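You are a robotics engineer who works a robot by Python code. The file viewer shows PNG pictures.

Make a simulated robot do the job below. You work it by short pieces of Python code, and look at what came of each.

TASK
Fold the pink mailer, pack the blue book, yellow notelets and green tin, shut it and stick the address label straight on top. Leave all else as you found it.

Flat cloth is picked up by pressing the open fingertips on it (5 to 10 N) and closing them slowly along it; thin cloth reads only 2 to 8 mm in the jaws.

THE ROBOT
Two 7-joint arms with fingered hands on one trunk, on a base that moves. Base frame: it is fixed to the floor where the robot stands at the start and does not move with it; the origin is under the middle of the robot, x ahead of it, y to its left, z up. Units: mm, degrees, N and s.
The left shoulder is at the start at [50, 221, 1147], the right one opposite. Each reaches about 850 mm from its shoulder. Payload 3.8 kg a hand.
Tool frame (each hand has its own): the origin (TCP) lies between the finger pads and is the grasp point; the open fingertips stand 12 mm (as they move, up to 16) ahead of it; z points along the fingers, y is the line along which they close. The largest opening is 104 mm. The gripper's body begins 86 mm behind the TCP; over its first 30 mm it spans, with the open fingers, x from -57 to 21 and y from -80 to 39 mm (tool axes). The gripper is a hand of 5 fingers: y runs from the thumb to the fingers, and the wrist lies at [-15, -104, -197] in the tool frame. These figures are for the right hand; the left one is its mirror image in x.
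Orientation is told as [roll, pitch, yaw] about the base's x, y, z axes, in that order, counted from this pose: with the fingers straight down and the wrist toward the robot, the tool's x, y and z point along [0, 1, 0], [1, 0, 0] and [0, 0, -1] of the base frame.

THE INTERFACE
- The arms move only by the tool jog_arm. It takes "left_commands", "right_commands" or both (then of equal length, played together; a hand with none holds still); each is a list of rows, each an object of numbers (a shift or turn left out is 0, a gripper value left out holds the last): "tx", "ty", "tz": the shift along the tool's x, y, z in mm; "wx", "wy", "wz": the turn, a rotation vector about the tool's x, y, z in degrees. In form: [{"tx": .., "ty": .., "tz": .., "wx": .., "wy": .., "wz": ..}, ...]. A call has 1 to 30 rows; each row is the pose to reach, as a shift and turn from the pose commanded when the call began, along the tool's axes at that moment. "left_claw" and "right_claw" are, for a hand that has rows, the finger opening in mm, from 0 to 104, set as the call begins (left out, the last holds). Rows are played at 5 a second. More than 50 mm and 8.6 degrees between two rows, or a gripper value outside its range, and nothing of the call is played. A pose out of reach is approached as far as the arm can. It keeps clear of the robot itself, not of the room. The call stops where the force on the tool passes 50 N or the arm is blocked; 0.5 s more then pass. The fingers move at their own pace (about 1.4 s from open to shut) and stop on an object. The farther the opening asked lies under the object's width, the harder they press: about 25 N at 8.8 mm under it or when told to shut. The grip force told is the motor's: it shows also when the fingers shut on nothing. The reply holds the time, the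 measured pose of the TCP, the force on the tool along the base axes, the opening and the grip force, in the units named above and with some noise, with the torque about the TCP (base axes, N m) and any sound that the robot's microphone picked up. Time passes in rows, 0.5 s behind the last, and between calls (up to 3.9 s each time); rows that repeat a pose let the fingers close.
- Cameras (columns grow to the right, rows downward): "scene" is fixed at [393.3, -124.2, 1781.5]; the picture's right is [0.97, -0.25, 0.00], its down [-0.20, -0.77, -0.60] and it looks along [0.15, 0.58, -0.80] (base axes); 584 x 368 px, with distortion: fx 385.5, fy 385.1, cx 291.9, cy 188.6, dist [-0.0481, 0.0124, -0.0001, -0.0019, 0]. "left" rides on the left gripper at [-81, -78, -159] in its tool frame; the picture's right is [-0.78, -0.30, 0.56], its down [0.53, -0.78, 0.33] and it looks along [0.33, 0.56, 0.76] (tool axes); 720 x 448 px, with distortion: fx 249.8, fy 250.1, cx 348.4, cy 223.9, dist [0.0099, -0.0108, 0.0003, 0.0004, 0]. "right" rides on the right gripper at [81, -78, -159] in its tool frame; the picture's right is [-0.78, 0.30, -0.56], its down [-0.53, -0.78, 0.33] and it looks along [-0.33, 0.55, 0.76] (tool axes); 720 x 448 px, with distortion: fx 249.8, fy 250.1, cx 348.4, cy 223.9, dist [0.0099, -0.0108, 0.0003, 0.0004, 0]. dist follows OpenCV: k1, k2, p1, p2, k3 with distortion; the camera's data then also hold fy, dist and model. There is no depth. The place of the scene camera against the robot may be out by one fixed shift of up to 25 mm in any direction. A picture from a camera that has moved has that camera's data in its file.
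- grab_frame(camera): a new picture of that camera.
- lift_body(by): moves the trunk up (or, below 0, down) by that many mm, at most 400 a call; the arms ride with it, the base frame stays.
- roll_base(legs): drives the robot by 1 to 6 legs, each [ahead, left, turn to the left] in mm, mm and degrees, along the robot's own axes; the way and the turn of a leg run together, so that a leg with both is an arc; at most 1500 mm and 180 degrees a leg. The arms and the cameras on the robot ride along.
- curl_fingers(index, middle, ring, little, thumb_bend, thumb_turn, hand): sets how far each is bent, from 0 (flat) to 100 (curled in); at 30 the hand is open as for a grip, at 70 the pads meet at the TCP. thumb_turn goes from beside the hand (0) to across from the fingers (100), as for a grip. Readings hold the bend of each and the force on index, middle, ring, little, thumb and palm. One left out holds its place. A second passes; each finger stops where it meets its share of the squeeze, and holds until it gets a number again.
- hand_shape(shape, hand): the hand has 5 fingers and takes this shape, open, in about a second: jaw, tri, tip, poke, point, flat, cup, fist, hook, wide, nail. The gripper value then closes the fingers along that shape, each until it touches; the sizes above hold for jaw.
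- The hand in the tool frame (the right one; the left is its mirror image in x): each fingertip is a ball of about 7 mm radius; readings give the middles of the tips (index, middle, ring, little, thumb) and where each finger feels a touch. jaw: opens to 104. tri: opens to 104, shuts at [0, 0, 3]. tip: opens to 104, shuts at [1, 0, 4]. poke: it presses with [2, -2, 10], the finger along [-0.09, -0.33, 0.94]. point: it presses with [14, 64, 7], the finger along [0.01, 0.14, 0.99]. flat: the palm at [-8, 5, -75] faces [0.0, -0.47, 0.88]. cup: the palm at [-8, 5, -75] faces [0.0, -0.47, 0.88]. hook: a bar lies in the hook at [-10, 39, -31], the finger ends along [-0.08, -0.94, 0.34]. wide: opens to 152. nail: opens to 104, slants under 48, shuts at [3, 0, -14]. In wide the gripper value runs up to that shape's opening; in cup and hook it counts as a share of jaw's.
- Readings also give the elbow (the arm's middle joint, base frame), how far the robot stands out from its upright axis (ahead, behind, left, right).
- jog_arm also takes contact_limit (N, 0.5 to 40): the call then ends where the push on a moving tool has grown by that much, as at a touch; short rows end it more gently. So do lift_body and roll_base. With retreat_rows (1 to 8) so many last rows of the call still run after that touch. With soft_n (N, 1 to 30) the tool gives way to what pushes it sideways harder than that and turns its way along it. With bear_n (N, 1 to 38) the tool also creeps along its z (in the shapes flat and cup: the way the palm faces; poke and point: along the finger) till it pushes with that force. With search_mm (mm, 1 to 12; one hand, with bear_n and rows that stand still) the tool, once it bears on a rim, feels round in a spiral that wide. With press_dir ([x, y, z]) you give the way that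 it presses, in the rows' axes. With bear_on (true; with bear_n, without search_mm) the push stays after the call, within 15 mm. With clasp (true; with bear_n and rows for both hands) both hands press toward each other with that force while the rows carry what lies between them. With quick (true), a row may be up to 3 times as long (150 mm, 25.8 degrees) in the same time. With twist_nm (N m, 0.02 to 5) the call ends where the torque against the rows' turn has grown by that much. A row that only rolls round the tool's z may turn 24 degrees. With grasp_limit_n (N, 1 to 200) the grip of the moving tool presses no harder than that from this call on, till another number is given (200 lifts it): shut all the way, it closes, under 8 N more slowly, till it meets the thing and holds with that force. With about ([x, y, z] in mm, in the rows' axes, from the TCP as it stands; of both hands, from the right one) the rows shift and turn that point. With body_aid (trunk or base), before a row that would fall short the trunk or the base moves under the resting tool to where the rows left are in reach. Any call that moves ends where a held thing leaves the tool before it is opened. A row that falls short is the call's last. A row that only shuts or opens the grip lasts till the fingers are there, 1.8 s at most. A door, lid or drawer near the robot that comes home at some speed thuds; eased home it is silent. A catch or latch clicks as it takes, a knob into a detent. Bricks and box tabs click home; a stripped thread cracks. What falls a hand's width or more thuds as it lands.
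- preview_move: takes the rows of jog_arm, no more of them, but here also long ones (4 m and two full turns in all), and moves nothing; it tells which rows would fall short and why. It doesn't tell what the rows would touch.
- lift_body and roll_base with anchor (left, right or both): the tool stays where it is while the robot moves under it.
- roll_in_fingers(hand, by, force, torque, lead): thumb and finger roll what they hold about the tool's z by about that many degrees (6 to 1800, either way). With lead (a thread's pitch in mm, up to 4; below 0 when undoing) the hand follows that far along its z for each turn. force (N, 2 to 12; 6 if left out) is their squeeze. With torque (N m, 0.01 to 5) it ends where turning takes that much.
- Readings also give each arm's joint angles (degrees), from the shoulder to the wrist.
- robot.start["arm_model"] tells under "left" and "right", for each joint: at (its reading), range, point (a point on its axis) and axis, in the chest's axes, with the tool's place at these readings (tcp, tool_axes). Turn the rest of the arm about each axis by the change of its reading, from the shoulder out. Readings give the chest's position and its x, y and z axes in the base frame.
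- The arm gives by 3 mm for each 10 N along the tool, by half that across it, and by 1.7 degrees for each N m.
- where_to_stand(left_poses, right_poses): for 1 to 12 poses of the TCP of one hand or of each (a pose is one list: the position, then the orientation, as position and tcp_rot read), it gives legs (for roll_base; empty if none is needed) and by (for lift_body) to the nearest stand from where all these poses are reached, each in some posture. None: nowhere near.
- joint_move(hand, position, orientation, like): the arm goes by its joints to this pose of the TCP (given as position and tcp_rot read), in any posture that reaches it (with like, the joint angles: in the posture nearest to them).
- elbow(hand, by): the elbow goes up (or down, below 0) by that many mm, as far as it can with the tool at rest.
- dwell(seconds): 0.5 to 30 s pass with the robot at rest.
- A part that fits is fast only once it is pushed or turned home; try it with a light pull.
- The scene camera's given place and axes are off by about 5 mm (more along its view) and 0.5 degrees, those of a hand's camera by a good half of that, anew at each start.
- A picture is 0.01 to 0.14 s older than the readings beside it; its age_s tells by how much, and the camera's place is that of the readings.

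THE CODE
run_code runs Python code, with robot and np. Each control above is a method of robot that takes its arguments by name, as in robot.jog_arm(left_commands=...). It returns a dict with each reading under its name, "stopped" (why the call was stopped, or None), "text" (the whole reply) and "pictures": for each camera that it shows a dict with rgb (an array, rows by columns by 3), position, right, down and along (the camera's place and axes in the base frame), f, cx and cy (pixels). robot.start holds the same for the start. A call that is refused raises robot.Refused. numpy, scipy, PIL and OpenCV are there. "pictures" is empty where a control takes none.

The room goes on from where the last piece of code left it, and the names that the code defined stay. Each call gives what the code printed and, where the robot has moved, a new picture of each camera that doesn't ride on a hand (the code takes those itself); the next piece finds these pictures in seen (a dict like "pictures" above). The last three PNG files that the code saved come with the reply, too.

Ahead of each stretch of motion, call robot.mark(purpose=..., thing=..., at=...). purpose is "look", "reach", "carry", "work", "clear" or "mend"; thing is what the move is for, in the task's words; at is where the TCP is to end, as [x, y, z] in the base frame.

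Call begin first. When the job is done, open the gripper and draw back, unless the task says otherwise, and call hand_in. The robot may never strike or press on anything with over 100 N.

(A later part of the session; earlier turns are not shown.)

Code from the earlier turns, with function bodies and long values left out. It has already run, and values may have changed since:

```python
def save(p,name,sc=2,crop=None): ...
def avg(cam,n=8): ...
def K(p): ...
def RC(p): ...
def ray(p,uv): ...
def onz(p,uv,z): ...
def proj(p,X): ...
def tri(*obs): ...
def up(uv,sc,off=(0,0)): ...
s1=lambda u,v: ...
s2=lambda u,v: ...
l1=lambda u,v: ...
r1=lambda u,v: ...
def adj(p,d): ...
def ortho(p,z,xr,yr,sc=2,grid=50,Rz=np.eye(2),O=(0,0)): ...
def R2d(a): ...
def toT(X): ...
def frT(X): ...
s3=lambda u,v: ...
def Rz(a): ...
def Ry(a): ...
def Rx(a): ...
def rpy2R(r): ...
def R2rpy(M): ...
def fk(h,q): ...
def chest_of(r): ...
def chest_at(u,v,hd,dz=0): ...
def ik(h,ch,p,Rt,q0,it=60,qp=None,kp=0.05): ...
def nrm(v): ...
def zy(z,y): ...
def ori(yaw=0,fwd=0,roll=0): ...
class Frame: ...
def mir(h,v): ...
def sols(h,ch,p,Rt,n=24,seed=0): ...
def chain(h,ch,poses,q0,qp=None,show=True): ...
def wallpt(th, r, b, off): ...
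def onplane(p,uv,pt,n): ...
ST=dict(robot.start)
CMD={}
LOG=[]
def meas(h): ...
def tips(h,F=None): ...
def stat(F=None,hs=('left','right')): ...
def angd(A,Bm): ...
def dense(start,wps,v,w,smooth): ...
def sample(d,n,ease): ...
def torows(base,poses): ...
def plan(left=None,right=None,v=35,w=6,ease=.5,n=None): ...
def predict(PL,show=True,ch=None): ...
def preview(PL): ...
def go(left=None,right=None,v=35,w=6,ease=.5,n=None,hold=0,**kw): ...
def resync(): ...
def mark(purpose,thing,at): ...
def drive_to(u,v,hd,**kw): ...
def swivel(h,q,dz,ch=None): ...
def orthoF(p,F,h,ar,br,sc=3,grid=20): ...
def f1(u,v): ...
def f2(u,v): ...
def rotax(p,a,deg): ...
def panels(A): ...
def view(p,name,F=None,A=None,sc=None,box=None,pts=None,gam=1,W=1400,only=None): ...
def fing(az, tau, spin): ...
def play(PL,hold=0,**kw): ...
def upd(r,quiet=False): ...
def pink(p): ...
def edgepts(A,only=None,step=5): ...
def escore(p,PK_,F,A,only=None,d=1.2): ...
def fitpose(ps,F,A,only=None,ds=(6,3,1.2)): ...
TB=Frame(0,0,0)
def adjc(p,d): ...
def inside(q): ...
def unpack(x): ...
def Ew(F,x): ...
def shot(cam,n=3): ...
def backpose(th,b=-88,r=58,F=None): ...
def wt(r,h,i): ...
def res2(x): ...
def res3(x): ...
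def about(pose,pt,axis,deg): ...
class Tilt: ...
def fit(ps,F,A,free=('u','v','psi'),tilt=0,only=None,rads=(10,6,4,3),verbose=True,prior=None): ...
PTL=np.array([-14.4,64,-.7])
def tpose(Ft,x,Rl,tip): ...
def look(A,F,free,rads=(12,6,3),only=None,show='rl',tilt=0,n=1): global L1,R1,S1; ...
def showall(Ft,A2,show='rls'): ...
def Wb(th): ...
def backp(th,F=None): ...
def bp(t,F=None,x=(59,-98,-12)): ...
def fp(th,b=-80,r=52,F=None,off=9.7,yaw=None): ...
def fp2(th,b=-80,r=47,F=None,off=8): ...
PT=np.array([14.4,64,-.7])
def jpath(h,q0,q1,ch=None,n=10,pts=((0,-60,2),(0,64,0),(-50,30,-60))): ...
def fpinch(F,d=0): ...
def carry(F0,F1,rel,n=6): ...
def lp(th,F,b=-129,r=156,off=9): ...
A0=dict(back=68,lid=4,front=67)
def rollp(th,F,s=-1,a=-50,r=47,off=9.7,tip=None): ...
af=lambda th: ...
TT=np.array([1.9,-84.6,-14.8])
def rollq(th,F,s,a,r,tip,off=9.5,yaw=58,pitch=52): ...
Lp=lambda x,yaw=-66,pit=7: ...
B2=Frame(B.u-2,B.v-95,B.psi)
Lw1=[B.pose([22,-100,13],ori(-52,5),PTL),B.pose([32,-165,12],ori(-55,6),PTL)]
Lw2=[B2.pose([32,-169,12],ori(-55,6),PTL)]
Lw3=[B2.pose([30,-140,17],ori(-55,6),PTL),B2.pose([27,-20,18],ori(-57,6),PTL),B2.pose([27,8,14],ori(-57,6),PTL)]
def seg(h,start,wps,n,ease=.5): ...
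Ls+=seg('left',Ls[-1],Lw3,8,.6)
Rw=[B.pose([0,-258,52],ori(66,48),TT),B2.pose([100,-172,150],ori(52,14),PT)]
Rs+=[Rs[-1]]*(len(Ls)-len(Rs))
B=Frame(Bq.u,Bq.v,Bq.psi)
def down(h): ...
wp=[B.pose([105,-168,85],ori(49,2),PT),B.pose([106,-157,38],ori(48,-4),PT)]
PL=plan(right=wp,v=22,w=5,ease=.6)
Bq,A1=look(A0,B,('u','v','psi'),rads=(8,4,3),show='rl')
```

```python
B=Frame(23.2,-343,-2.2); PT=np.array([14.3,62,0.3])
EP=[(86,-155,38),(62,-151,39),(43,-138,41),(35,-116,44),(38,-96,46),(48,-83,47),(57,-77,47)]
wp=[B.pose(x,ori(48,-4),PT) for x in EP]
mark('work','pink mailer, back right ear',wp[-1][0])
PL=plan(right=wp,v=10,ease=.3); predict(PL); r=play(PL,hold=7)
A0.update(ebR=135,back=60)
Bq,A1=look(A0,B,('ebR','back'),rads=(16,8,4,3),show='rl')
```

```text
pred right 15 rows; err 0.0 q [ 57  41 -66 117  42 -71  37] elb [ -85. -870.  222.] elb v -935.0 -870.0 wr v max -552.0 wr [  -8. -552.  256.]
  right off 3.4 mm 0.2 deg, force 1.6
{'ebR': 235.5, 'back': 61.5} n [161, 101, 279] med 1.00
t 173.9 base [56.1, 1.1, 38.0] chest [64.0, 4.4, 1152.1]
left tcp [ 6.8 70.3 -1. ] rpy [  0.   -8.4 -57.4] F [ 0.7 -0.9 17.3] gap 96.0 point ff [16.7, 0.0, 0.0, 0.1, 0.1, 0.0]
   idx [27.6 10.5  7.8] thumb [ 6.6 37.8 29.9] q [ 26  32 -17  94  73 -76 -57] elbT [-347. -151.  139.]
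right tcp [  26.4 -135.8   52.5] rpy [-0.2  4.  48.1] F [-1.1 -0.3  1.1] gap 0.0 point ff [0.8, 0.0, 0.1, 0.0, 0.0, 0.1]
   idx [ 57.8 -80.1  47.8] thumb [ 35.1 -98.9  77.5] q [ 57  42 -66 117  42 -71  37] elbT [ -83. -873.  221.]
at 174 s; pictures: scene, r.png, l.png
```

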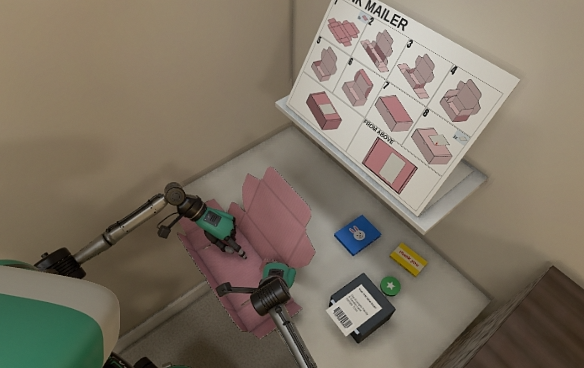

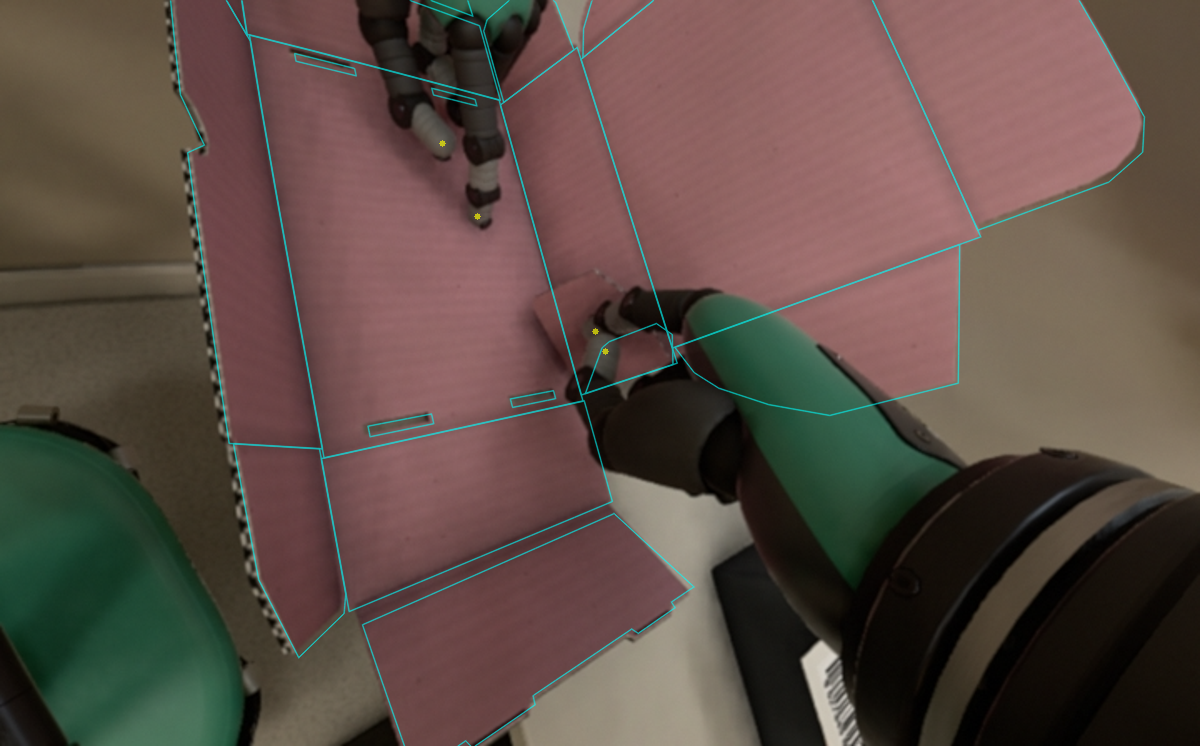

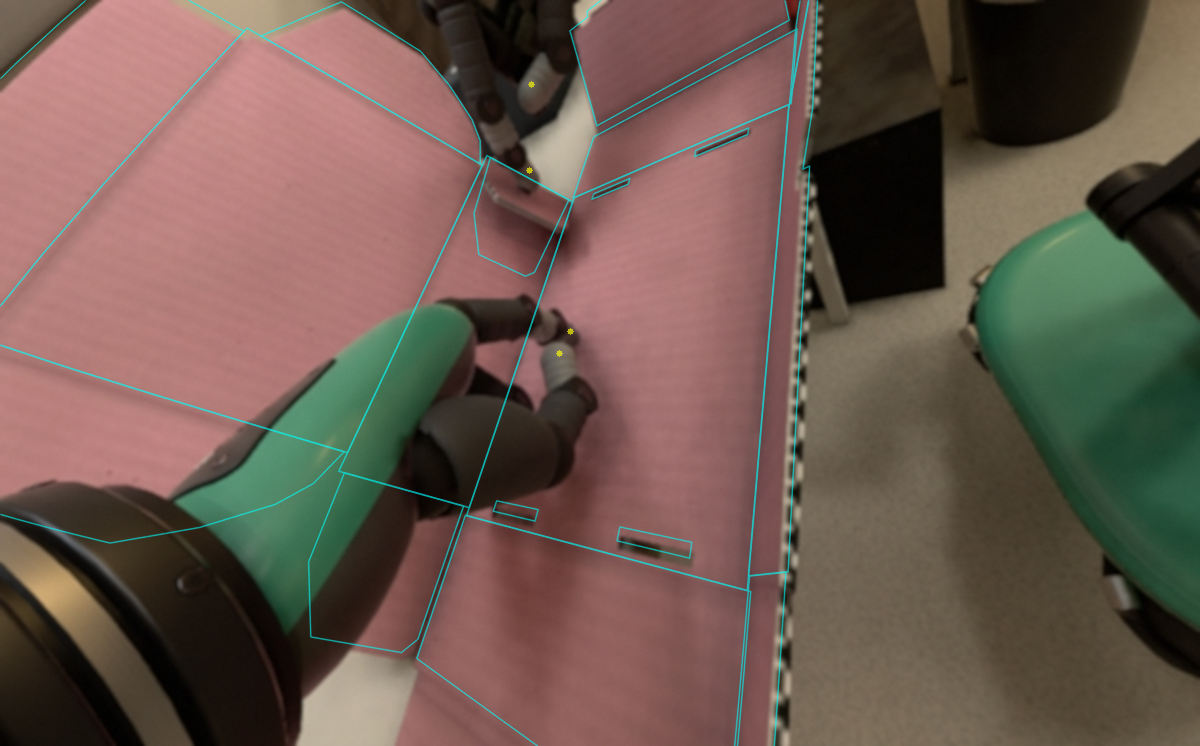

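```python
yw,pt_=58,-18
wpa=[B.pose([47,-90,56],ori(48,-5),PT),B.pose([25,-112,88],ori(50,-8),PT),B.pose([-80,-152,88],ori(yw,pt_),PT),B.pose([-108,-156,68],ori(yw,pt_),PT),B.pose([-108,-156,38],ori(yw,pt_),PT)]
wpb=[B.pose([-x[0],x[1],x[2]],ori(yw,pt_),PT) for x in EP]
PL=plan(right=wpa+wpb,v=20,ease=.3); o=predict(PL); print(np.array(o['right'][0]).round()[::2].astype(int)); preview(PL)
```

```text
pred right 19 rows; err 0.0 q [ 61  35 -70 124  52 -88  37] elb [ -69. -838.  224.] elb v -919.0 -838.0 wr v max -515.0 wr [ -67. -515.  286.]
[[ 58  43 -66 120  44 -73  37]
 [ 59  46 -64 124  49 -77  37]
 [ 60  48 -63 129  54 -82  36]
 [ 60  50 -63 135  57 -86  37]
 [ 60  51 -64 141  59 -90  39]
 [ 55  52 -69 142  51 -87  41]
 [ 56  52 -68 137  52 -83  36]
 [ 59  47 -67 129  55 -83  32]
 [ 61  40 -69 124  54 -86  34]
 [ 61  35 -70 124  52 -88  37]]
preview: ['every row is in reach']
at 174 s; pictures: scene
```

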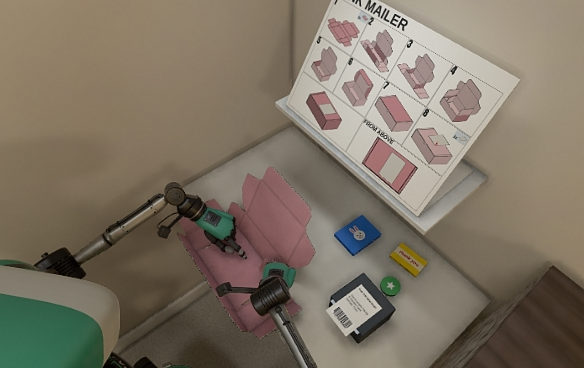

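```python
yw,pt_=63,-21
wpa=[B.pose([47,-90,56],ori(48,-5),PT),B.pose([25,-112,88],ori(52,-8),PT),B.pose([-80,-152,88],ori(yw,pt_),PT),B.pose([-109,-156,68],ori(yw,pt_),PT),B.pose([-109,-156,38],ori(yw,pt_),PT)]
wpb=[B.pose([-x[0],x[1],x[2]],ori(yw,pt_),PT) for x in EP[:-1]+[(61,-75,47)]]
mark('reach','pink mailer, front right ear',wpa[-1][0])
PL=plan(right=wpa,v=22,ease=.5); predict(PL); r=play(PL)
print(tips('right',B)[0].round(1),ST['right_force'])
assert np.linalg.norm(ST['right_force'])<3 and not r['stopped']
mark('work','pink mailer, front right ear',wpb[-1][0])
r=go(right=wpb,v=10,ease=.3,hold=7)
A0.update(ebR=68,back=68,efR=135,front=58)
Bq,A1=look(A0,B,('ebR','back','front'),rads=(12,6,3),show='rls')
```

```text
pred right 11 rows; err 0.0 q [ 57  50 -70 139  54 -87  34] elb [-101. -909.  238.] elb v -909.0 -879.0 wr v max -560.0 wr [-107. -583.  282.]
  right off 4.9 mm 0.4 deg, force 0.9
[-108.9 -152.7   34.3] [0.1, 0.8, 0.3]
  right off 2.8 mm 0.2 deg, force 0.8
{'ebR': 81.5, 'back': 60.7, 'front': 58.5} n [182, 99, 310] med 0.92
t 181.5 base [56.1, 1.1, 38.0] chest [64.1, 3.4, 1150.9]
left tcp [ 6.9 70.3 -0.9] rpy [  0.   -8.6 -57.4] F [-1.4 -1.1 16.8] gap 0.1 point ff [17.5, 0.0, 0.0, 0.1, 0.0, 0.0]
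   idx [27.8 10.6  8.1] thumb [ 6.7 38.  30.1] q [ 26  32 -17  94  74 -76 -58] elbT [-347. -153.  137.]
right tcp [ -74.6 -134.    72.1] rpy [ 0.1 20.8 63.1] F [ 0.3 -0.4  0.6] gap 95.8 point ff [0.7, 0.0, 0.1, 0.0, 0.0, 0.1]
   idx [-60.7 -76.8  50.3] thumb [-73.  -90.9  86.5] q [ 64  33 -71 121  57 -90  32] elbT [ -61. -828.  228.]
at 182 s; pictures: scene, r.png, l.png, s.png
```

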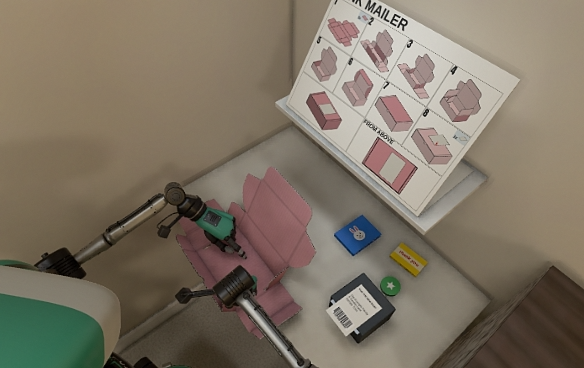

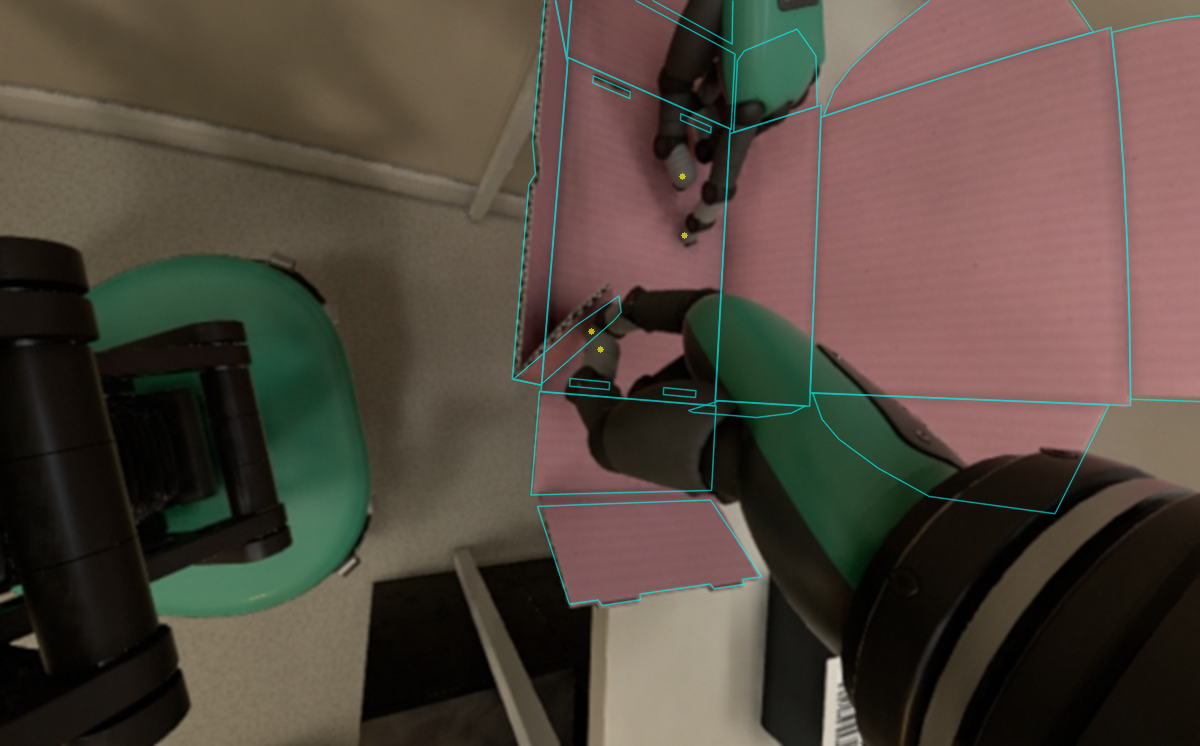

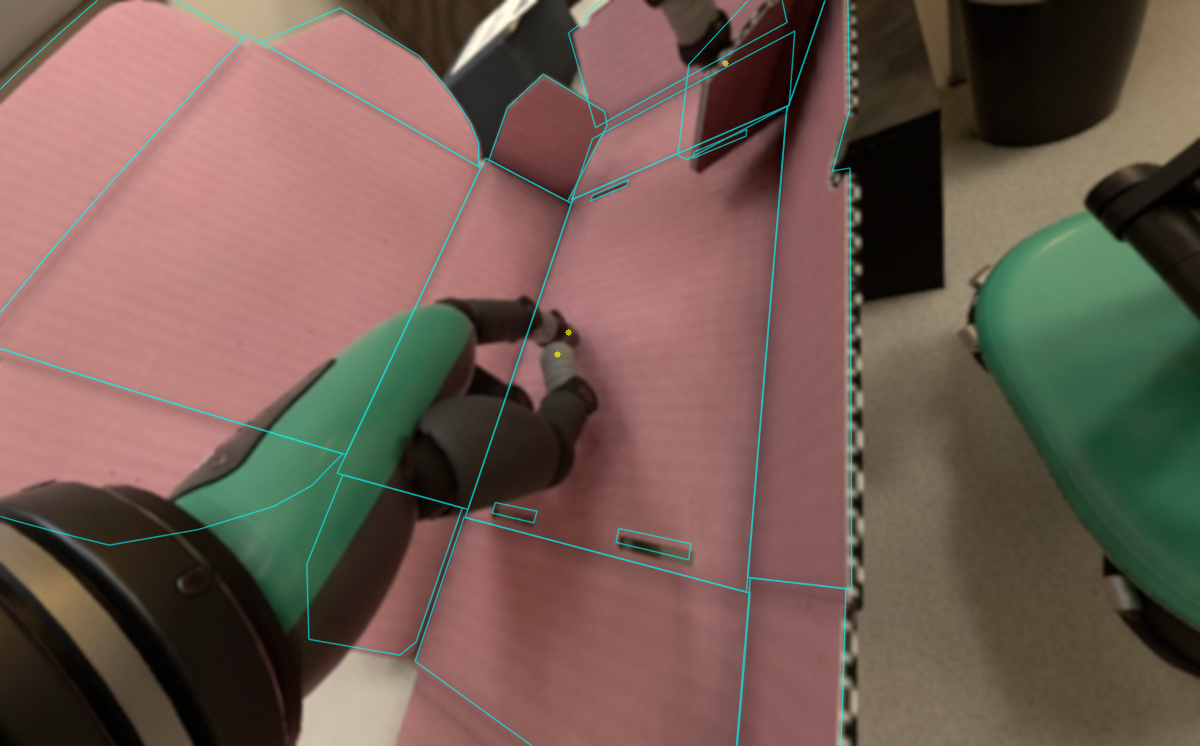

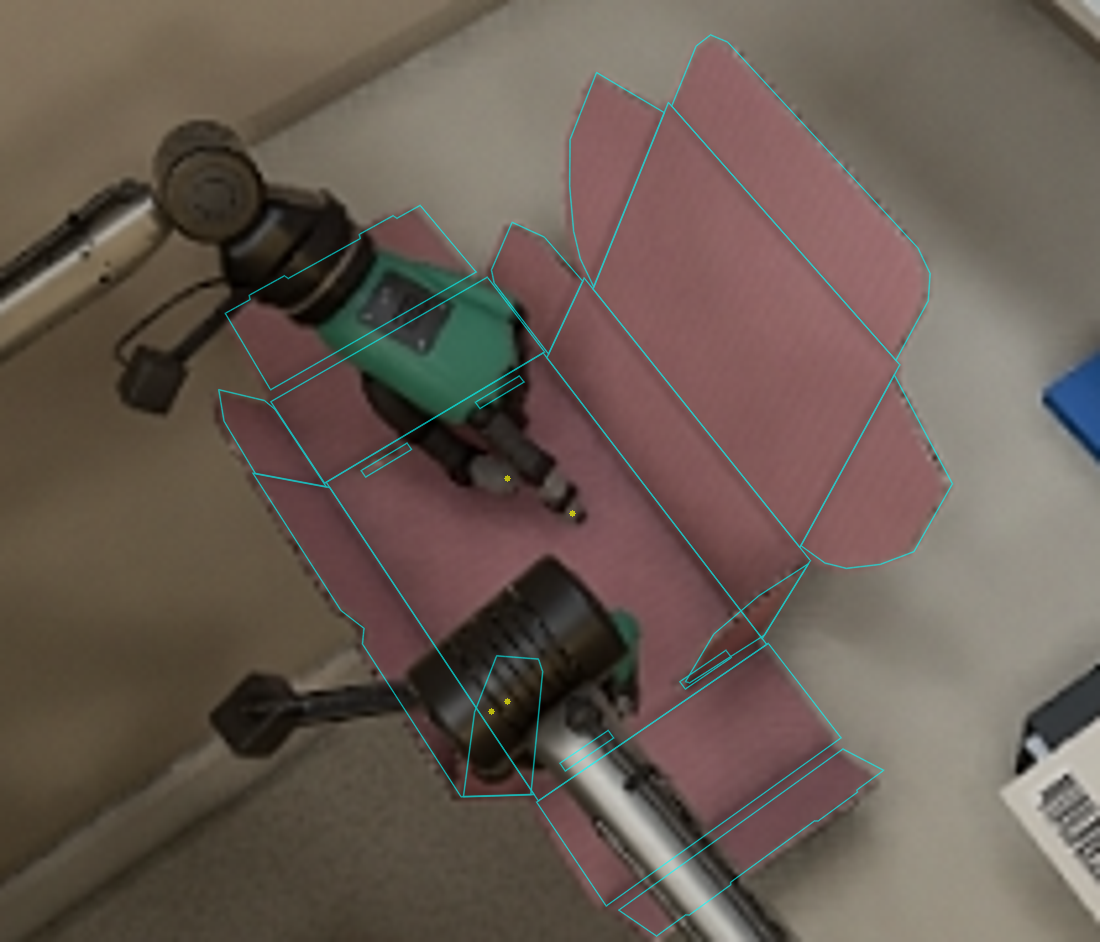

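```python
seen_t=None
for i,e in enumerate(LOG):
    try:
        out=[]
        for h in ('left','right'):
            p=np.array(e[h+'_position'],float); Rm=rpy2R(e[h+'_tcp_rot']); X=p+np.array(e[h+'_fingertips'])@Rm.T
            out.append(f"{h[0]} {e[h+'_shape'][:4]} i{TB.inv(X[0]).round().astype(int)} t{TB.inv(X[4]).round().astype(int)} F{(np.array(e[h+'_force'])@TB.R).round(1)}")
        print(i,e['t'],' | '.join(out))
    except Exception as ex: print(i,'-',ex)
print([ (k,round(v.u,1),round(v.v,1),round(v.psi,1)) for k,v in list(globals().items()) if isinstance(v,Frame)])
```

```text
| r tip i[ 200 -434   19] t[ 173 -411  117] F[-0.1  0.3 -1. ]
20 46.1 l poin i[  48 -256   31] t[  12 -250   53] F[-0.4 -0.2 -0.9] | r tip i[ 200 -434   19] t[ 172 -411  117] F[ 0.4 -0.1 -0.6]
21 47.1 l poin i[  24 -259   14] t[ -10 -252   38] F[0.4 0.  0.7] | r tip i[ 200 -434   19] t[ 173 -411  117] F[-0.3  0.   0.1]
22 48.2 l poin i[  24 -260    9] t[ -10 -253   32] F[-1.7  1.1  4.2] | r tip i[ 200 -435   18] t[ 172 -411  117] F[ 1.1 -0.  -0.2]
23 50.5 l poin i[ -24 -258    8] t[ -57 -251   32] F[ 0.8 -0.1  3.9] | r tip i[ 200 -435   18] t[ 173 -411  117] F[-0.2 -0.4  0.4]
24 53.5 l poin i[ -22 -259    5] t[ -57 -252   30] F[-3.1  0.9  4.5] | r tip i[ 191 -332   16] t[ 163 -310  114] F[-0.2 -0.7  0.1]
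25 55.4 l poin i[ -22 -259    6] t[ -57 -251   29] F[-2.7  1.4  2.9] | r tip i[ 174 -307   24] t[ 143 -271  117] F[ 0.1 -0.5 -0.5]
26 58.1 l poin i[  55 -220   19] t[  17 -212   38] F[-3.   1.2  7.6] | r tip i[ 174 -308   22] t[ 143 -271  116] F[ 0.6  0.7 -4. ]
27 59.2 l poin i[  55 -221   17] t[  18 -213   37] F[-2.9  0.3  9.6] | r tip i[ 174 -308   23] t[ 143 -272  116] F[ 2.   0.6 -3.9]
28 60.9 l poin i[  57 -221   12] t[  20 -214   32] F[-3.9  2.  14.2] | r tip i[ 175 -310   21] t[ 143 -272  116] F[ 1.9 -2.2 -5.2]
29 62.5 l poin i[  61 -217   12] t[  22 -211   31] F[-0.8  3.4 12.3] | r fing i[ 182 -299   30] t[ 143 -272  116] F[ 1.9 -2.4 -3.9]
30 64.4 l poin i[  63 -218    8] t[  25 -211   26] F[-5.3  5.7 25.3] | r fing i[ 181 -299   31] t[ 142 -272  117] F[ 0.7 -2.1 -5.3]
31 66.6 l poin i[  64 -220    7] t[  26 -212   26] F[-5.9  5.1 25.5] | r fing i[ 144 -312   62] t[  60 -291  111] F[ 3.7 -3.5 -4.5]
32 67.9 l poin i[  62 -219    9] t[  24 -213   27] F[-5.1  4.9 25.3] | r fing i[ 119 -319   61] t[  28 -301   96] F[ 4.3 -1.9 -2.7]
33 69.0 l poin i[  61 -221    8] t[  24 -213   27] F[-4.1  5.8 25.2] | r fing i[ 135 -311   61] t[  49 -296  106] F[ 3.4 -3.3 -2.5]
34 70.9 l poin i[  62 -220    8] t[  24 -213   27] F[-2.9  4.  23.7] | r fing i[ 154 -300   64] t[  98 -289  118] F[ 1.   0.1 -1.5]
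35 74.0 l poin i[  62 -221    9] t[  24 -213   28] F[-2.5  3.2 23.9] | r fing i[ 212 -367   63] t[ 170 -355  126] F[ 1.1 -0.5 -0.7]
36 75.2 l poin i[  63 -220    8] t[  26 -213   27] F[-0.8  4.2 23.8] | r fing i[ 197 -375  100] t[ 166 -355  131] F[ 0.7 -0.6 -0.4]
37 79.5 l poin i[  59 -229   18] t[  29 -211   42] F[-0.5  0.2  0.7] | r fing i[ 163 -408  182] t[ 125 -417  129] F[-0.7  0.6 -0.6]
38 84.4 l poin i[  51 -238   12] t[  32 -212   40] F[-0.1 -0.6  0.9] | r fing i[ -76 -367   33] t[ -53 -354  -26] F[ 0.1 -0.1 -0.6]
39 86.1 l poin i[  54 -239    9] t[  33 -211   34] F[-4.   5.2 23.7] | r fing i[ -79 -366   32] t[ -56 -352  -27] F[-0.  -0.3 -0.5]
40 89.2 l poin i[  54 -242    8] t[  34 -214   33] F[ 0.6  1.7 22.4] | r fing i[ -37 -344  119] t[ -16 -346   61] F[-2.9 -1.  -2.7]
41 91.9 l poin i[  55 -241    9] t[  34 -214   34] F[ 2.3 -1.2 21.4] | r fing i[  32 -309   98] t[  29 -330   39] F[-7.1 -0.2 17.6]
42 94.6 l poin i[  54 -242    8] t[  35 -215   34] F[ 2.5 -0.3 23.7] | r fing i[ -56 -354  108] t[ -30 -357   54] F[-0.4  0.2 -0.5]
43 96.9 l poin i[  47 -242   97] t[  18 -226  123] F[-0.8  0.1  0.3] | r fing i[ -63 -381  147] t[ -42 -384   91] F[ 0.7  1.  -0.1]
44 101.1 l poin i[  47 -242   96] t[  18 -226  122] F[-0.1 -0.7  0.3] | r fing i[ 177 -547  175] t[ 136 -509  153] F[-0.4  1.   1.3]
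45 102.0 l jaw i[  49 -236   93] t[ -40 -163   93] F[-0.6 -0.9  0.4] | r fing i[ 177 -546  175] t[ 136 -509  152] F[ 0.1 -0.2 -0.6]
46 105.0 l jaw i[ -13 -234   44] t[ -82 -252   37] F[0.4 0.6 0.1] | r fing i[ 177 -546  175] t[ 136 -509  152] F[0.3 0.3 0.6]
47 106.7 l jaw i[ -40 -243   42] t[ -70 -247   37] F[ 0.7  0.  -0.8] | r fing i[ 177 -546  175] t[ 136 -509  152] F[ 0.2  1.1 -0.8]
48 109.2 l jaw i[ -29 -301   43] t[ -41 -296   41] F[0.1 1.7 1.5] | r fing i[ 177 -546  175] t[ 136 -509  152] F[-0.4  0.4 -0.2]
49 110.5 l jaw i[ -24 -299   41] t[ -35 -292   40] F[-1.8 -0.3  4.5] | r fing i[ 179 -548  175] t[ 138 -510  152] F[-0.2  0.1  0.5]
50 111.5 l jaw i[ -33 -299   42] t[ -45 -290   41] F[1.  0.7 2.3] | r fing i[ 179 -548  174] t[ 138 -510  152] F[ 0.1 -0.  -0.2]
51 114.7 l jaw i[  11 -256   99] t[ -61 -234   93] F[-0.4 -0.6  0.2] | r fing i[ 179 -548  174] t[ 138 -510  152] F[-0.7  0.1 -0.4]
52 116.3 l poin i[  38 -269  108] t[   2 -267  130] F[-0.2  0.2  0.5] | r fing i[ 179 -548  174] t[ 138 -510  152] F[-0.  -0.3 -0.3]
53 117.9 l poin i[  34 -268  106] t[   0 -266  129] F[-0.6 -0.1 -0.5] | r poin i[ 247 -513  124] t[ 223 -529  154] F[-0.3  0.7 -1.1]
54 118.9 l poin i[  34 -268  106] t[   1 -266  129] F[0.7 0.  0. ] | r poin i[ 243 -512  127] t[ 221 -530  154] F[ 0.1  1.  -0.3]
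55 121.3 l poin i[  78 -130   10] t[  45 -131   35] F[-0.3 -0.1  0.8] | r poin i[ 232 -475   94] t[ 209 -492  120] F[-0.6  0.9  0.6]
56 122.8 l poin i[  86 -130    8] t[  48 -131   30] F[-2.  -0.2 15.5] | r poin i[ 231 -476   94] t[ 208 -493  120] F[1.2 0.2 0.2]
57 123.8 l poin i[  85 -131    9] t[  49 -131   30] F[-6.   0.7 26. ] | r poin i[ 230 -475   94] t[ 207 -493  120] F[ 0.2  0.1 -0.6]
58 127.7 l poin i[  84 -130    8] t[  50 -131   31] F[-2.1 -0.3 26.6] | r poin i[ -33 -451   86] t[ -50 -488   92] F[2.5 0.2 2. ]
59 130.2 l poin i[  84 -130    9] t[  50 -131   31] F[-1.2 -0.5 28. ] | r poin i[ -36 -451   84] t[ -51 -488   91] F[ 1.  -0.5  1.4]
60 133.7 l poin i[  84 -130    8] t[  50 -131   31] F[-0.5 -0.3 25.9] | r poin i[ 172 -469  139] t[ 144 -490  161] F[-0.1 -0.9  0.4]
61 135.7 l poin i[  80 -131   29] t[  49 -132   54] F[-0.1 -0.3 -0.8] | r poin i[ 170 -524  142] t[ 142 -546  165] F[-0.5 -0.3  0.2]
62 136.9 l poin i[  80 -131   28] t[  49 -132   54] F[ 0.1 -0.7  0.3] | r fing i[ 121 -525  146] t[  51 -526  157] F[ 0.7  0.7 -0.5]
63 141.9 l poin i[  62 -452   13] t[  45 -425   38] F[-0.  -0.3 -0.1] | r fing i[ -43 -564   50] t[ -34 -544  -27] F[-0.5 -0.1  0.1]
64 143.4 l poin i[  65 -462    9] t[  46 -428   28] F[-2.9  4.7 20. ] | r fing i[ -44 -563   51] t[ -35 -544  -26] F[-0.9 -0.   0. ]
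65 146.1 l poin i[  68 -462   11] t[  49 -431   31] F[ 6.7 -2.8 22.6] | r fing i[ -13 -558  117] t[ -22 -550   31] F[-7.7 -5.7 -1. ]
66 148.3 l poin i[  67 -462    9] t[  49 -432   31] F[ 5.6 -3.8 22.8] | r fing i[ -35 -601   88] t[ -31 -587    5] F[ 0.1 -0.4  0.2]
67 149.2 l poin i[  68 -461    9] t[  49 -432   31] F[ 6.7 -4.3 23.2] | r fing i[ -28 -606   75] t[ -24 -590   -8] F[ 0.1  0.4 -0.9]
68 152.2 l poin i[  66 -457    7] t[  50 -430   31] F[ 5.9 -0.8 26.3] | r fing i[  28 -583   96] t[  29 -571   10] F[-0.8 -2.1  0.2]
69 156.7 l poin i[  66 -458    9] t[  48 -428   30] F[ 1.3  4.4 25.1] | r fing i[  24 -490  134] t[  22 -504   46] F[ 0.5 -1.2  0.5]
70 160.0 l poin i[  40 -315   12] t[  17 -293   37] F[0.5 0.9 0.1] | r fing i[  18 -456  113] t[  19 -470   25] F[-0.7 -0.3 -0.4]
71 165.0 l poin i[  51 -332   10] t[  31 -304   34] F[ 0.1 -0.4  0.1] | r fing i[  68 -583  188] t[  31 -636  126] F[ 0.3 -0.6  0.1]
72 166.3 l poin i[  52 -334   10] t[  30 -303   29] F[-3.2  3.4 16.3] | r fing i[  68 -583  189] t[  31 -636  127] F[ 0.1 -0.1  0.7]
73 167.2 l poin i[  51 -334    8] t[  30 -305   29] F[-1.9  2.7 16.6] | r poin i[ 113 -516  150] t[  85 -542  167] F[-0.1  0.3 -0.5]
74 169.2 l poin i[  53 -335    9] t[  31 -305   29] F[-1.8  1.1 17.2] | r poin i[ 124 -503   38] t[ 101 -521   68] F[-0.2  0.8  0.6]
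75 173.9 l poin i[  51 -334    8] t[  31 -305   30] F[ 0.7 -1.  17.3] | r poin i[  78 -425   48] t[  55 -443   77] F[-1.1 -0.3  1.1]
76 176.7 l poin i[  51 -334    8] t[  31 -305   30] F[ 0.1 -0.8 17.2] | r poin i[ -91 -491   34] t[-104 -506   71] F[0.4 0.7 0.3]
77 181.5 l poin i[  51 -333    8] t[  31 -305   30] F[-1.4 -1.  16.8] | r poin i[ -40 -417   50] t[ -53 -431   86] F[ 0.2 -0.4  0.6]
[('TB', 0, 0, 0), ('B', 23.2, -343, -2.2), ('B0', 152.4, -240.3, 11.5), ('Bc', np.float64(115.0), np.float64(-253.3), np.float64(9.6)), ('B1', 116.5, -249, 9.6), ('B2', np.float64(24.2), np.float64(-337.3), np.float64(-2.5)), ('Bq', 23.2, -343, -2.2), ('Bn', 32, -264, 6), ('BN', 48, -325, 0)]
at 182 s; pictures: none, as the robot has not moved
```

```python
O=ori(63,-21)
wpa=[B.pose(x,O,PT) for x in ([-50,-92,60],[-58,-100,86],[-108,-86,84],[-119,-82,64],[-113,-80,48])]
wpb=[B.pose([-81.5,-80,48],O,PT)]
mark('work','pink mailer, front wall',wpb[-1][0])
Rs=seg('right',CMD['right'],wpa,8,.4); Rs+=seg('right',Rs[-1],wpb,5,.6)
PL={'right':Rs}; predict(PL); r=play(PL,hold=2); print(ST['right_mean force'],ST['right_finger forces'])
A0.update(efR=84,ebR=81,back=61,front=88)
Bq,A1=look(A0,B,('efR','front'),rads=(10,6,3),show='rl')
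```

```text
pred right 13 rows; err 0.0 q [ 64  34 -72 124  56 -90  35] elb [ -64. -831.  228.] elb v -847.0 -824.0 wr v max -507.0 wr [ -77. -508.  292.]
  right off 3.3 mm 0.3 deg, force 2.1
[-0.47, -0.67, 0.48] [1.0, 0.0, 0.1, 0.1, 0.1, 0.1]
{'efR': 86.7, 'front': 84.7} n [198, 122, 327] med 1.00
t 185.0 base [56.2, 1.1, 38.0] chest [64.0, 3.3, 1151.1]
left tcp [ 6.7 70.  -0.4] rpy [  0.   -8.6 -57.4] F [-0.6 -0.4 16.6] gap 0.1 point ff [17.2, 0.1, 0.0, 0.1, 0.1, 0.0]
   idx [28.2 11.5  9.2] thumb [ 6.6 37.6 30.6] q [ 26  32 -17  94  74 -76 -57] elbT [-347. -153.  137.]
right tcp [ -93.9 -135.    71.5] rpy [ 0.  21.1 63.3] F [-1.8 -1.1 -0.1] gap 95.8 point ff [1.0, 0.0, 0.1, 0.1, 0.1, 0.1]
   idx [-80.6 -76.3  48.1] thumb [-92.4 -91.8  85.6] q [ 64  33 -72 124  56 -90  35] elbT [ -60. -827.  231.]
at 185 s; pictures: scene, r.png, l.png
```

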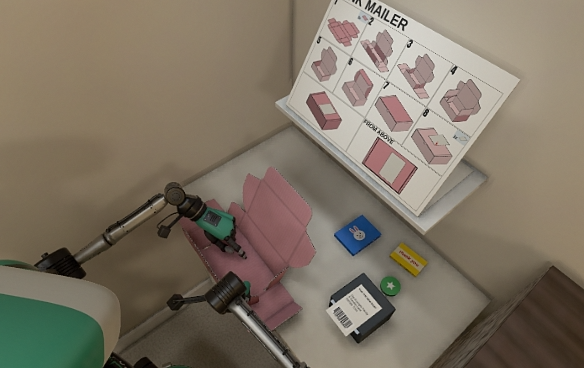

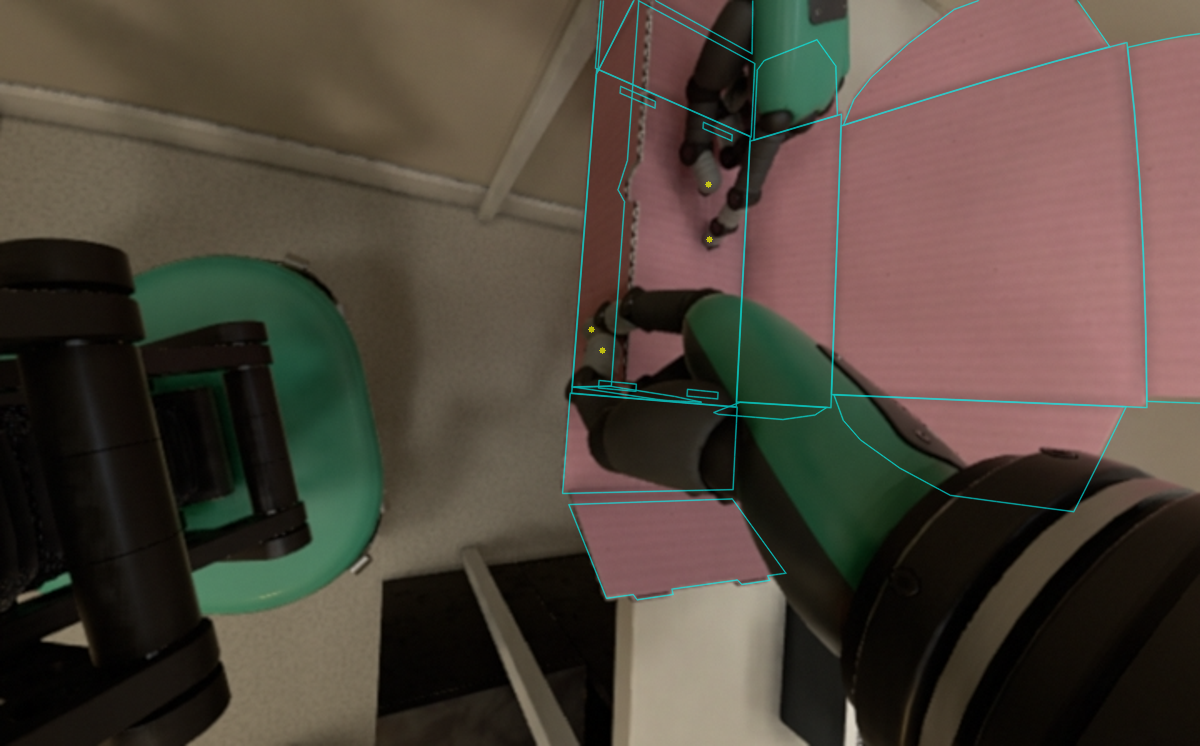

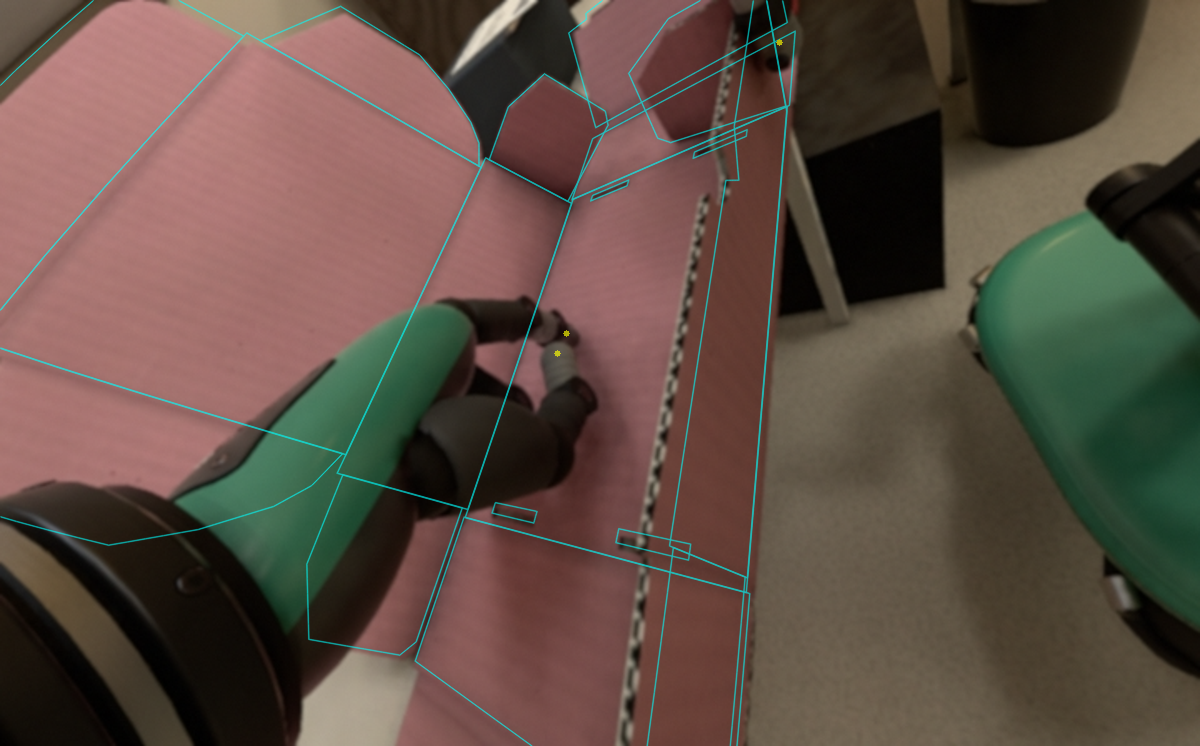

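```python
for s_ in (3,5):
    upd(robot.dwell(seconds=s_)); print(ST['t'],ST['right_finger forces'],ST['right_mean force'],tips('right',B)[0].round(1))
```

```text
188.0 [1.2, 0.0, 0.1, 0.1, 0.0, 0.1] [-1.13, -0.37, 0.21] [-80.1 -77.8  48.2]
193.0 [0.8, 0.0, 0.0, 0.1, 0.0, 0.0] [-0.71, -0.47, 0.14] [-79.9 -77.8  48.2]
at 193 s; pictures: scene
```

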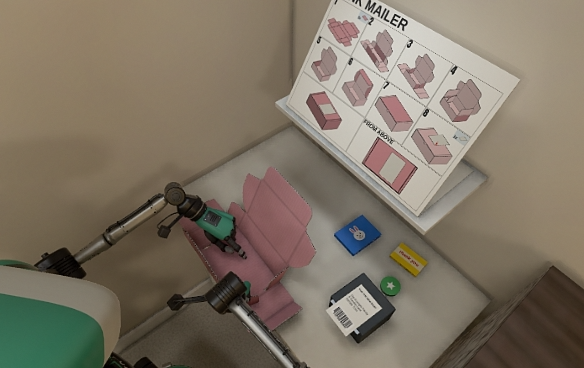

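```python
for s_ in (5,5):
    upd(robot.dwell(seconds=s_)); print(ST['t'],ST['right_finger forces'],ST['right_mean force'],tips('right',B)[0].round(1))
```

```text
198.0 [1.0, 0.0, 0.0, 0.0, 0.0, 0.1] [-0.77, -0.51, -0.03] [-80.3 -77.3  48.7]
203.0 [0.9, 0.0, 0.0, 0.0, 0.0, 0.0] [-0.76, -0.28, 0.05] [-79.  -77.8  48.6]
at 203 s; pictures: scene
```

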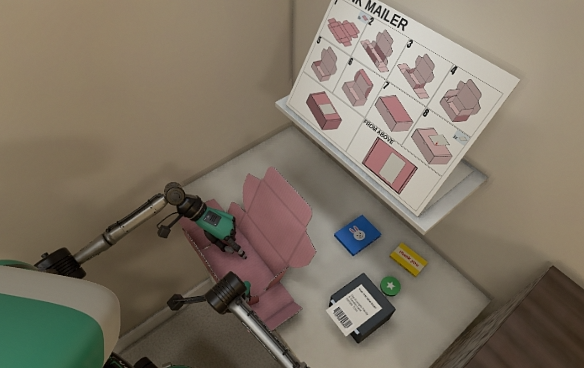

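```python
TJ=np.array([0,-60,2.])
def sidep(phi,F,s,a,r,yaw,pitch,tip=TJ,off=9.0):
    t=np.radians(phi); x_=[a,s*(110+r*np.cos(t)+off*np.sin(t)),1.5+r*np.sin(t)-off*np.cos(t)]
    return F.pose(x_,ori(-s*yaw,pitch),tip)
ch=chest_of(ST)
for yA,yB in ((72,85),(65,80)):
    print('--')
    poses=[('off',B.pose([-108,-90,62],ori(63,-18),PT)),('sh',B.pose([-95,-190,115],ori(68,25),PT)),('pre',B.pose([-92,-190,-20],ori(yA,58),TJ)),('in',B.pose([-34,-178,-18],ori(yA,60),TJ))]
    poses+=[(f'p{ph}',sidep(ph,B,-1,-30,np.interp(ph,[-5,15,30,60,90],[64,60,55,48,45]),np.interp(ph,[0,90],[yA,yB]),60)) for ph in (0,30,60,85)]
    poses+=[(f'r{pt}',B.pose([-25,-119,46],ori(yB+3,pt),[0,-35,2])) for pt in (50,25,5,-10)]
    chain('right',ch,poses,ST['right_joint angles'])
```

```text
--
off        [ 62  37 -72 133  53 -90  40] err 0/0 elb [ -70. -847.  228.] wr [-110. -528.  301.]
sh         [-21 -11  16 144  58 -88 -61] err 25/32 elb [-433. -730.  102.] wr [-121. -763.  203.]
pre        [-23 -23  14 119  85 -79 -99] err 0/7 elb [-447. -672.  120.] wr [-128. -715.   48.]
in         [-11 -20  16 110  85 -78 -96] err 0/0 elb [-394. -673.   97.] wr [ -71. -708.   43.]
p0         [-11 -21  15 111  84 -77 -94] err 0/0 elb [-392. -671.   97.] wr [ -67. -703.   54.]
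p30        [ -8 -19  13 114  82 -79 -88] err 0/0 elb [-380. -673.   93.] wr [ -52. -695.   82.]
p60        [ -5 -19  10 114  80 -80 -84] err 0/0 elb [-366. -672.   90.] wr [ -36. -677.  100.]
p85        [ -3 -18   8 112  79 -81 -83] err 0/0 elb [-352. -669.   88.] wr [ -23. -660.  107.]
r50        [  1 -14   6 111  72 -83 -78] err 0/0 elb [-332. -686.   81.] wr [  -6. -659.  121.]
r25        [  7  -9  -6 116  46 -87 -58] err 0/0 elb [-297. -696.   79.] wr [  -2. -609.  197.]
r5         [ 16  -7 -16 113  29 -96 -45] err 0/0 elb [-253. -689.   85.] wr [   2. -548.  238.]
r-10       [  24   -8  -24  106   20 -104  -39] err 0/0 elb [-221. -676.   97.] wr [   6. -496.  254.]
--
off        [ 62  37 -72 133  53 -90  40] err 0/0 elb [ -70. -847.  228.] wr [-110. -528.  301.]
sh         [-21 -11  16 144  58 -88 -61] err 25/32 elb [-433. -730.  102.] wr [-121. -763.  203.]
pre        [ -28  -23   10  121   87  -70 -102] err 0/10 elb [-468. -678.  131.] wr [-151. -707.   48.]
in         [-16 -20  13 113  87 -69 -99] err 0/0 elb [-416. -677.  103.] wr [ -93. -700.   43.]
p0         [-16 -21  12 114  85 -68 -97] err 0/0 elb [-414. -675.  103.] wr [ -89. -695.   54.]
p30        [-13 -18  10 117  83 -70 -90] err 0/0 elb [-402. -681.   97.] wr [ -73. -690.   82.]
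p60        [-10 -17   7 117  81 -72 -85] err 0/0 elb [-385. -682.   91.] wr [ -55. -674.  100.]
p85        [ -6 -16   5 115  80 -73 -83] err 0/0 elb [-369. -681.   88.] wr [ -41. -658.  107.]
r50        [ -3 -12   3 114  73 -76 -77] err 0/0 elb [-347. -699.   80.] wr [ -23. -658.  121.]
r25        [  5  -7  -8 119  44 -81 -54] err 0/0 elb [-305. -707.   77.] wr [ -15. -609.  197.]
r5         [ 15  -6 -18 115  27 -93 -41] err 0/0 elb [-257. -695.   84.] wr [  -5. -549.  238.]
r-10       [  23   -7  -24  107   18 -102  -35] err 0/0 elb [-222. -678.   96.] wr [   3. -497.  254.]
at 203 s; pictures: none, as the robot has not moved
```

```python
for yA,yB in ((70,84),):
    print('--')
    poses=[('off',B.pose([-104,-84,62],ori(63,-20),PT)),('up',B.pose([-80,-95,100],ori(63,-5),PT)),('sh',B.pose([-35,-125,135],ori(64,30),PT)),('out',B.pose([-38,-240,40],ori(66,50),TJ)),('pre',B.pose([-36,-212,-8],ori(yA,58),TJ)),('in',B.pose([-34,-178,-18],ori(yA,60),TJ))]
    poses+=[(f'p{ph}',sidep(ph,B,-1,-30,np.interp(ph,[-5,15,30,60,90],[64,60,55,48,45]),np.interp(ph,[0,90],[yA,yB]),60)) for ph in (0,30,60,85)]
    poses+=[(f'r{pt}',B.pose([-25,-119,46],ori(yB+3,pt),[0,-35,2])) for pt in (50,25,5,-10)]
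    chain('right',ch,poses,ST['right_joint angles'])
```

```text
--
off        [ 64  34 -72 130  55 -92  39] err 0/0 elb [ -64. -833.  229.] wr [-102. -515.  305.]
up         [ 59  48 -67 140  49 -78  37] err 0/0 elb [ -91. -900.  242.] wr [-107. -579.  311.]
sh         [ 10  70 -35 143  24 -24  31] err 0/5 elb [ -217. -1003.   252.] wr [-106. -695.  223.]
out        [-16  62 -17 129   5  11  36] err 0/0 elb [ -280. -1004.   225.] wr [ -91. -751.  134.]
pre        [ -7  53 -29 115   0  26  33] err 0/0 elb [-278. -972.  179.] wr [ -80. -737.   60.]
in         [ -2  46 -34 111  -2  26  32] err 0/0 elb [-273. -947.  153.] wr [ -77. -706.   43.]
p0         [ -1  47 -34 112  -2  24  33] err 0/0 elb [-268. -946.  154.] wr [ -73. -701.   54.]
p30        [  6  51 -38 115  -3  23  39] err 0/0 elb [-241. -954.  168.] wr [ -57. -694.   82.]
p60        [ 16  52 -45 115  -5  23  45] err 0/0 elb [-213. -948.  174.] wr [ -41. -677.  100.]
p85        [ 23  51 -51 113  -7  23  49] err 0/0 elb [-190. -937.  176.] wr [ -27. -659.  107.]
r50        [ 38  55 -64 112 -13  20  61] err 0/0 elb [-154. -941.  209.] wr [  -9. -659.  121.]
r25        [ 100   48 -123  117  -20   -1   96] err 0/0 elb [ -53. -892.  358.] wr [  -5. -609.  197.]
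r5         [ 127   20 -145  113   -3   -2  109] err 0/0 elb [ -39. -770.  479.] wr [   1. -548.  238.]
r-10       [ 131    6 -147  106  -45   10  164] err 0/0 elb [ -56. -700.  506.] wr [   5. -496.  254.]
at 203 s; pictures: none, as the robot has not moved
```

```python
for yA,yB,yC,yD in ((62,60,60,78),(62,64,66,85),(62,56,56,70)):
    print('--')
    poses=[('off',B.pose([-104,-84,62],ori(63,-20),PT)),('up',B.pose([-80,-95,100],ori(63,-5),PT)),('sh',B.pose([-25,-120,135],ori(62,30),PT)),('out',B.pose([-36,-240,40],ori(62,50),TJ)),('in',B.pose([-34,-178,-18],ori(yA,60),TJ))]
    poses+=[(f'p{ph}',sidep(ph,B,-1,-32,np.interp(ph,[-5,15,30,60,90],[64,60,55,48,45]),np.interp(ph,[0,90],[yA,yB]),60)) for ph in (30,85)]
    poses+=[(f'r{pt}',B.pose([-30,-119,46],ori(y,pt),[0,-35,2])) for pt,y in ((50,yB),(25,yC),(10,yC),(0,yD),(-10,yD))]
    chain('right',ch,poses,ST['right_joint angles'])
```

```text
--
off        [ 64  34 -72 130  55 -92  39] err 0/0 elb [ -64. -833.  229.] wr [-102. -515.  305.]
up         [ 59  48 -67 140  49 -78  37] err 0/0 elb [ -91. -900.  242.] wr [-107. -579.  311.]
sh         [ 24  72 -49 142  13 -25  45] err 0/3 elb [ -196. -1000.   265.] wr [-103. -687.  223.]
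out        [-21  53 -11 131 -27   9  64] err 0/0 elb [-314. -988.  197.] wr [-100. -746.  134.]
in         [-15  30 -19 114 -33  24  51] err 0/0 elb [-350. -900.  118.] wr [-103. -695.   43.]
p30        [-12  33 -21 121 -34  15  55] err 0/0 elb [-334. -909.  122.] wr [-102. -679.   82.]
p85        [ -5  32 -29 123 -36   6  56] err 0/0 elb [-309. -896.  113.] wr [-104. -638.  107.]
r50        [  5  43 -40 125 -32  -8  61] err 0/0 elb [-255. -928.  140.] wr [-104. -636.  121.]
r25        [ 48  51 -72 128  11 -39  48] err 0/0 elb [-124. -919.  215.] wr [ -77. -593.  197.]
r10        [ 60  44 -77 123  32 -53  40] err 0/0 elb [ -86. -884.  232.] wr [ -54. -556.  230.]
r0         [ 71  40 -82 114  59 -53  14] err 0/0 elb [ -59. -858.  259.] wr [ -14. -532.  245.]
r-10       [ 74  33 -84 109  63 -63  14] err 0/0 elb [ -44. -824.  266.] wr [  -5. -497.  254.]
--
off        [ 64  34 -72 130  55 -92  39] err 0/0 elb [ -64. -833.  229.] wr [-102. -515.  305.]
up         [ 59  48 -67 140  49 -78  37] err 0/0 elb [ -91. -900.  242.] wr [-107. -579.  311.]
sh         [ 24  72 -49 142  13 -25  45] err 0/3 elb [ -196. -1000.   265.] wr [-103. -687.  223.]
out        [-21  53 -11 131 -27   9  64] err 0/0 elb [-314. -988.  197.] wr [-100. -746.  134.]
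in         [-15  30 -19 114 -33  24  51] err 0/0 elb [-350. -900.  118.] wr [-103. -695.   43.]
p30        [-12  34 -22 120 -34  16  55] err 0/0 elb [-329. -912.  124.] wr [ -98. -681.   82.]
p85        [ -3  35 -30 122 -35   8  59] err 0/0 elb [-292. -905.  119.] wr [ -93. -643.  107.]
r50        [  9  46 -43 124 -32  -5  65] err 0/0 elb [-238. -935.  151.] wr [ -91. -642.  121.]
r25        [ 62  54 -86 126  14 -31  52] err 0/0 elb [-101. -922.  253.] wr [ -63. -599.  197.]
r10        [ 77  46 -93 122  38 -43  43] err 0/0 elb [ -62. -884.  285.] wr [ -43. -560.  230.]
r0         [  89   39 -101  113   71  -41   10] err 0/0 elb [ -37. -850.  322.] wr [  -5. -532.  245.]
r-10       [  92   32 -102  108   75  -51   10] err 0/0 elb [ -26. -815.  332.] wr [  -1. -496.  254.]
--
off        [ 64  34 -72 130  55 -92  39] err 0/0 elb [ -64. -833.  229.] wr [-102. -515.  305.]
up         [ 59  48 -67 140  49 -78  37] err 0/0 elb [ -91. -900.  242.] wr [-107. -579.  311.]
sh         [ 24  72 -49 142  13 -25  45] err 0/3 elb [ -196. -1000.   265.] wr [-103. -687.  223.]
out        [-21  53 -11 131 -27   9  64] err 0/0 elb [-314. -988.  197.] wr [-100. -746.  134.]
in         [-15  30 -19 114 -33  24  51] err 0/0 elb [-350. -900.  118.] wr [-103. -695.   43.]
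p30        [-13  32 -21 121 -34  15  54] err 0/0 elb [-340. -905.  120.] wr [-106. -677.   82.]
p85        [ -8  28 -28 124 -37   3  53] err 0/0 elb [-327. -884.  107.] wr [-115. -631.  107.]
r50        [  1  39 -38 126 -32 -11  57] err 0/0 elb [-274. -917.  129.] wr [-116. -629.  121.]
r25        [ 38  48 -64 129   9 -44  45] err 0/0 elb [-146. -912.  186.] wr [ -86. -588.  197.]
r10        [ 50  41 -67 124  28 -59  38] err 0/0 elb [-106. -877.  198.] wr [ -60. -553.  230.]
r0         [ 59  38 -70 116  49 -62  19] err 0/0 elb [ -79. -854.  218.] wr [ -24. -531.  245.]
r-10       [ 63  32 -72 110  54 -72  18] err 0/0 elb [ -63. -821.  224.] wr [ -10. -498.  254.]
at 203 s; pictures: none, as the robot has not moved
```

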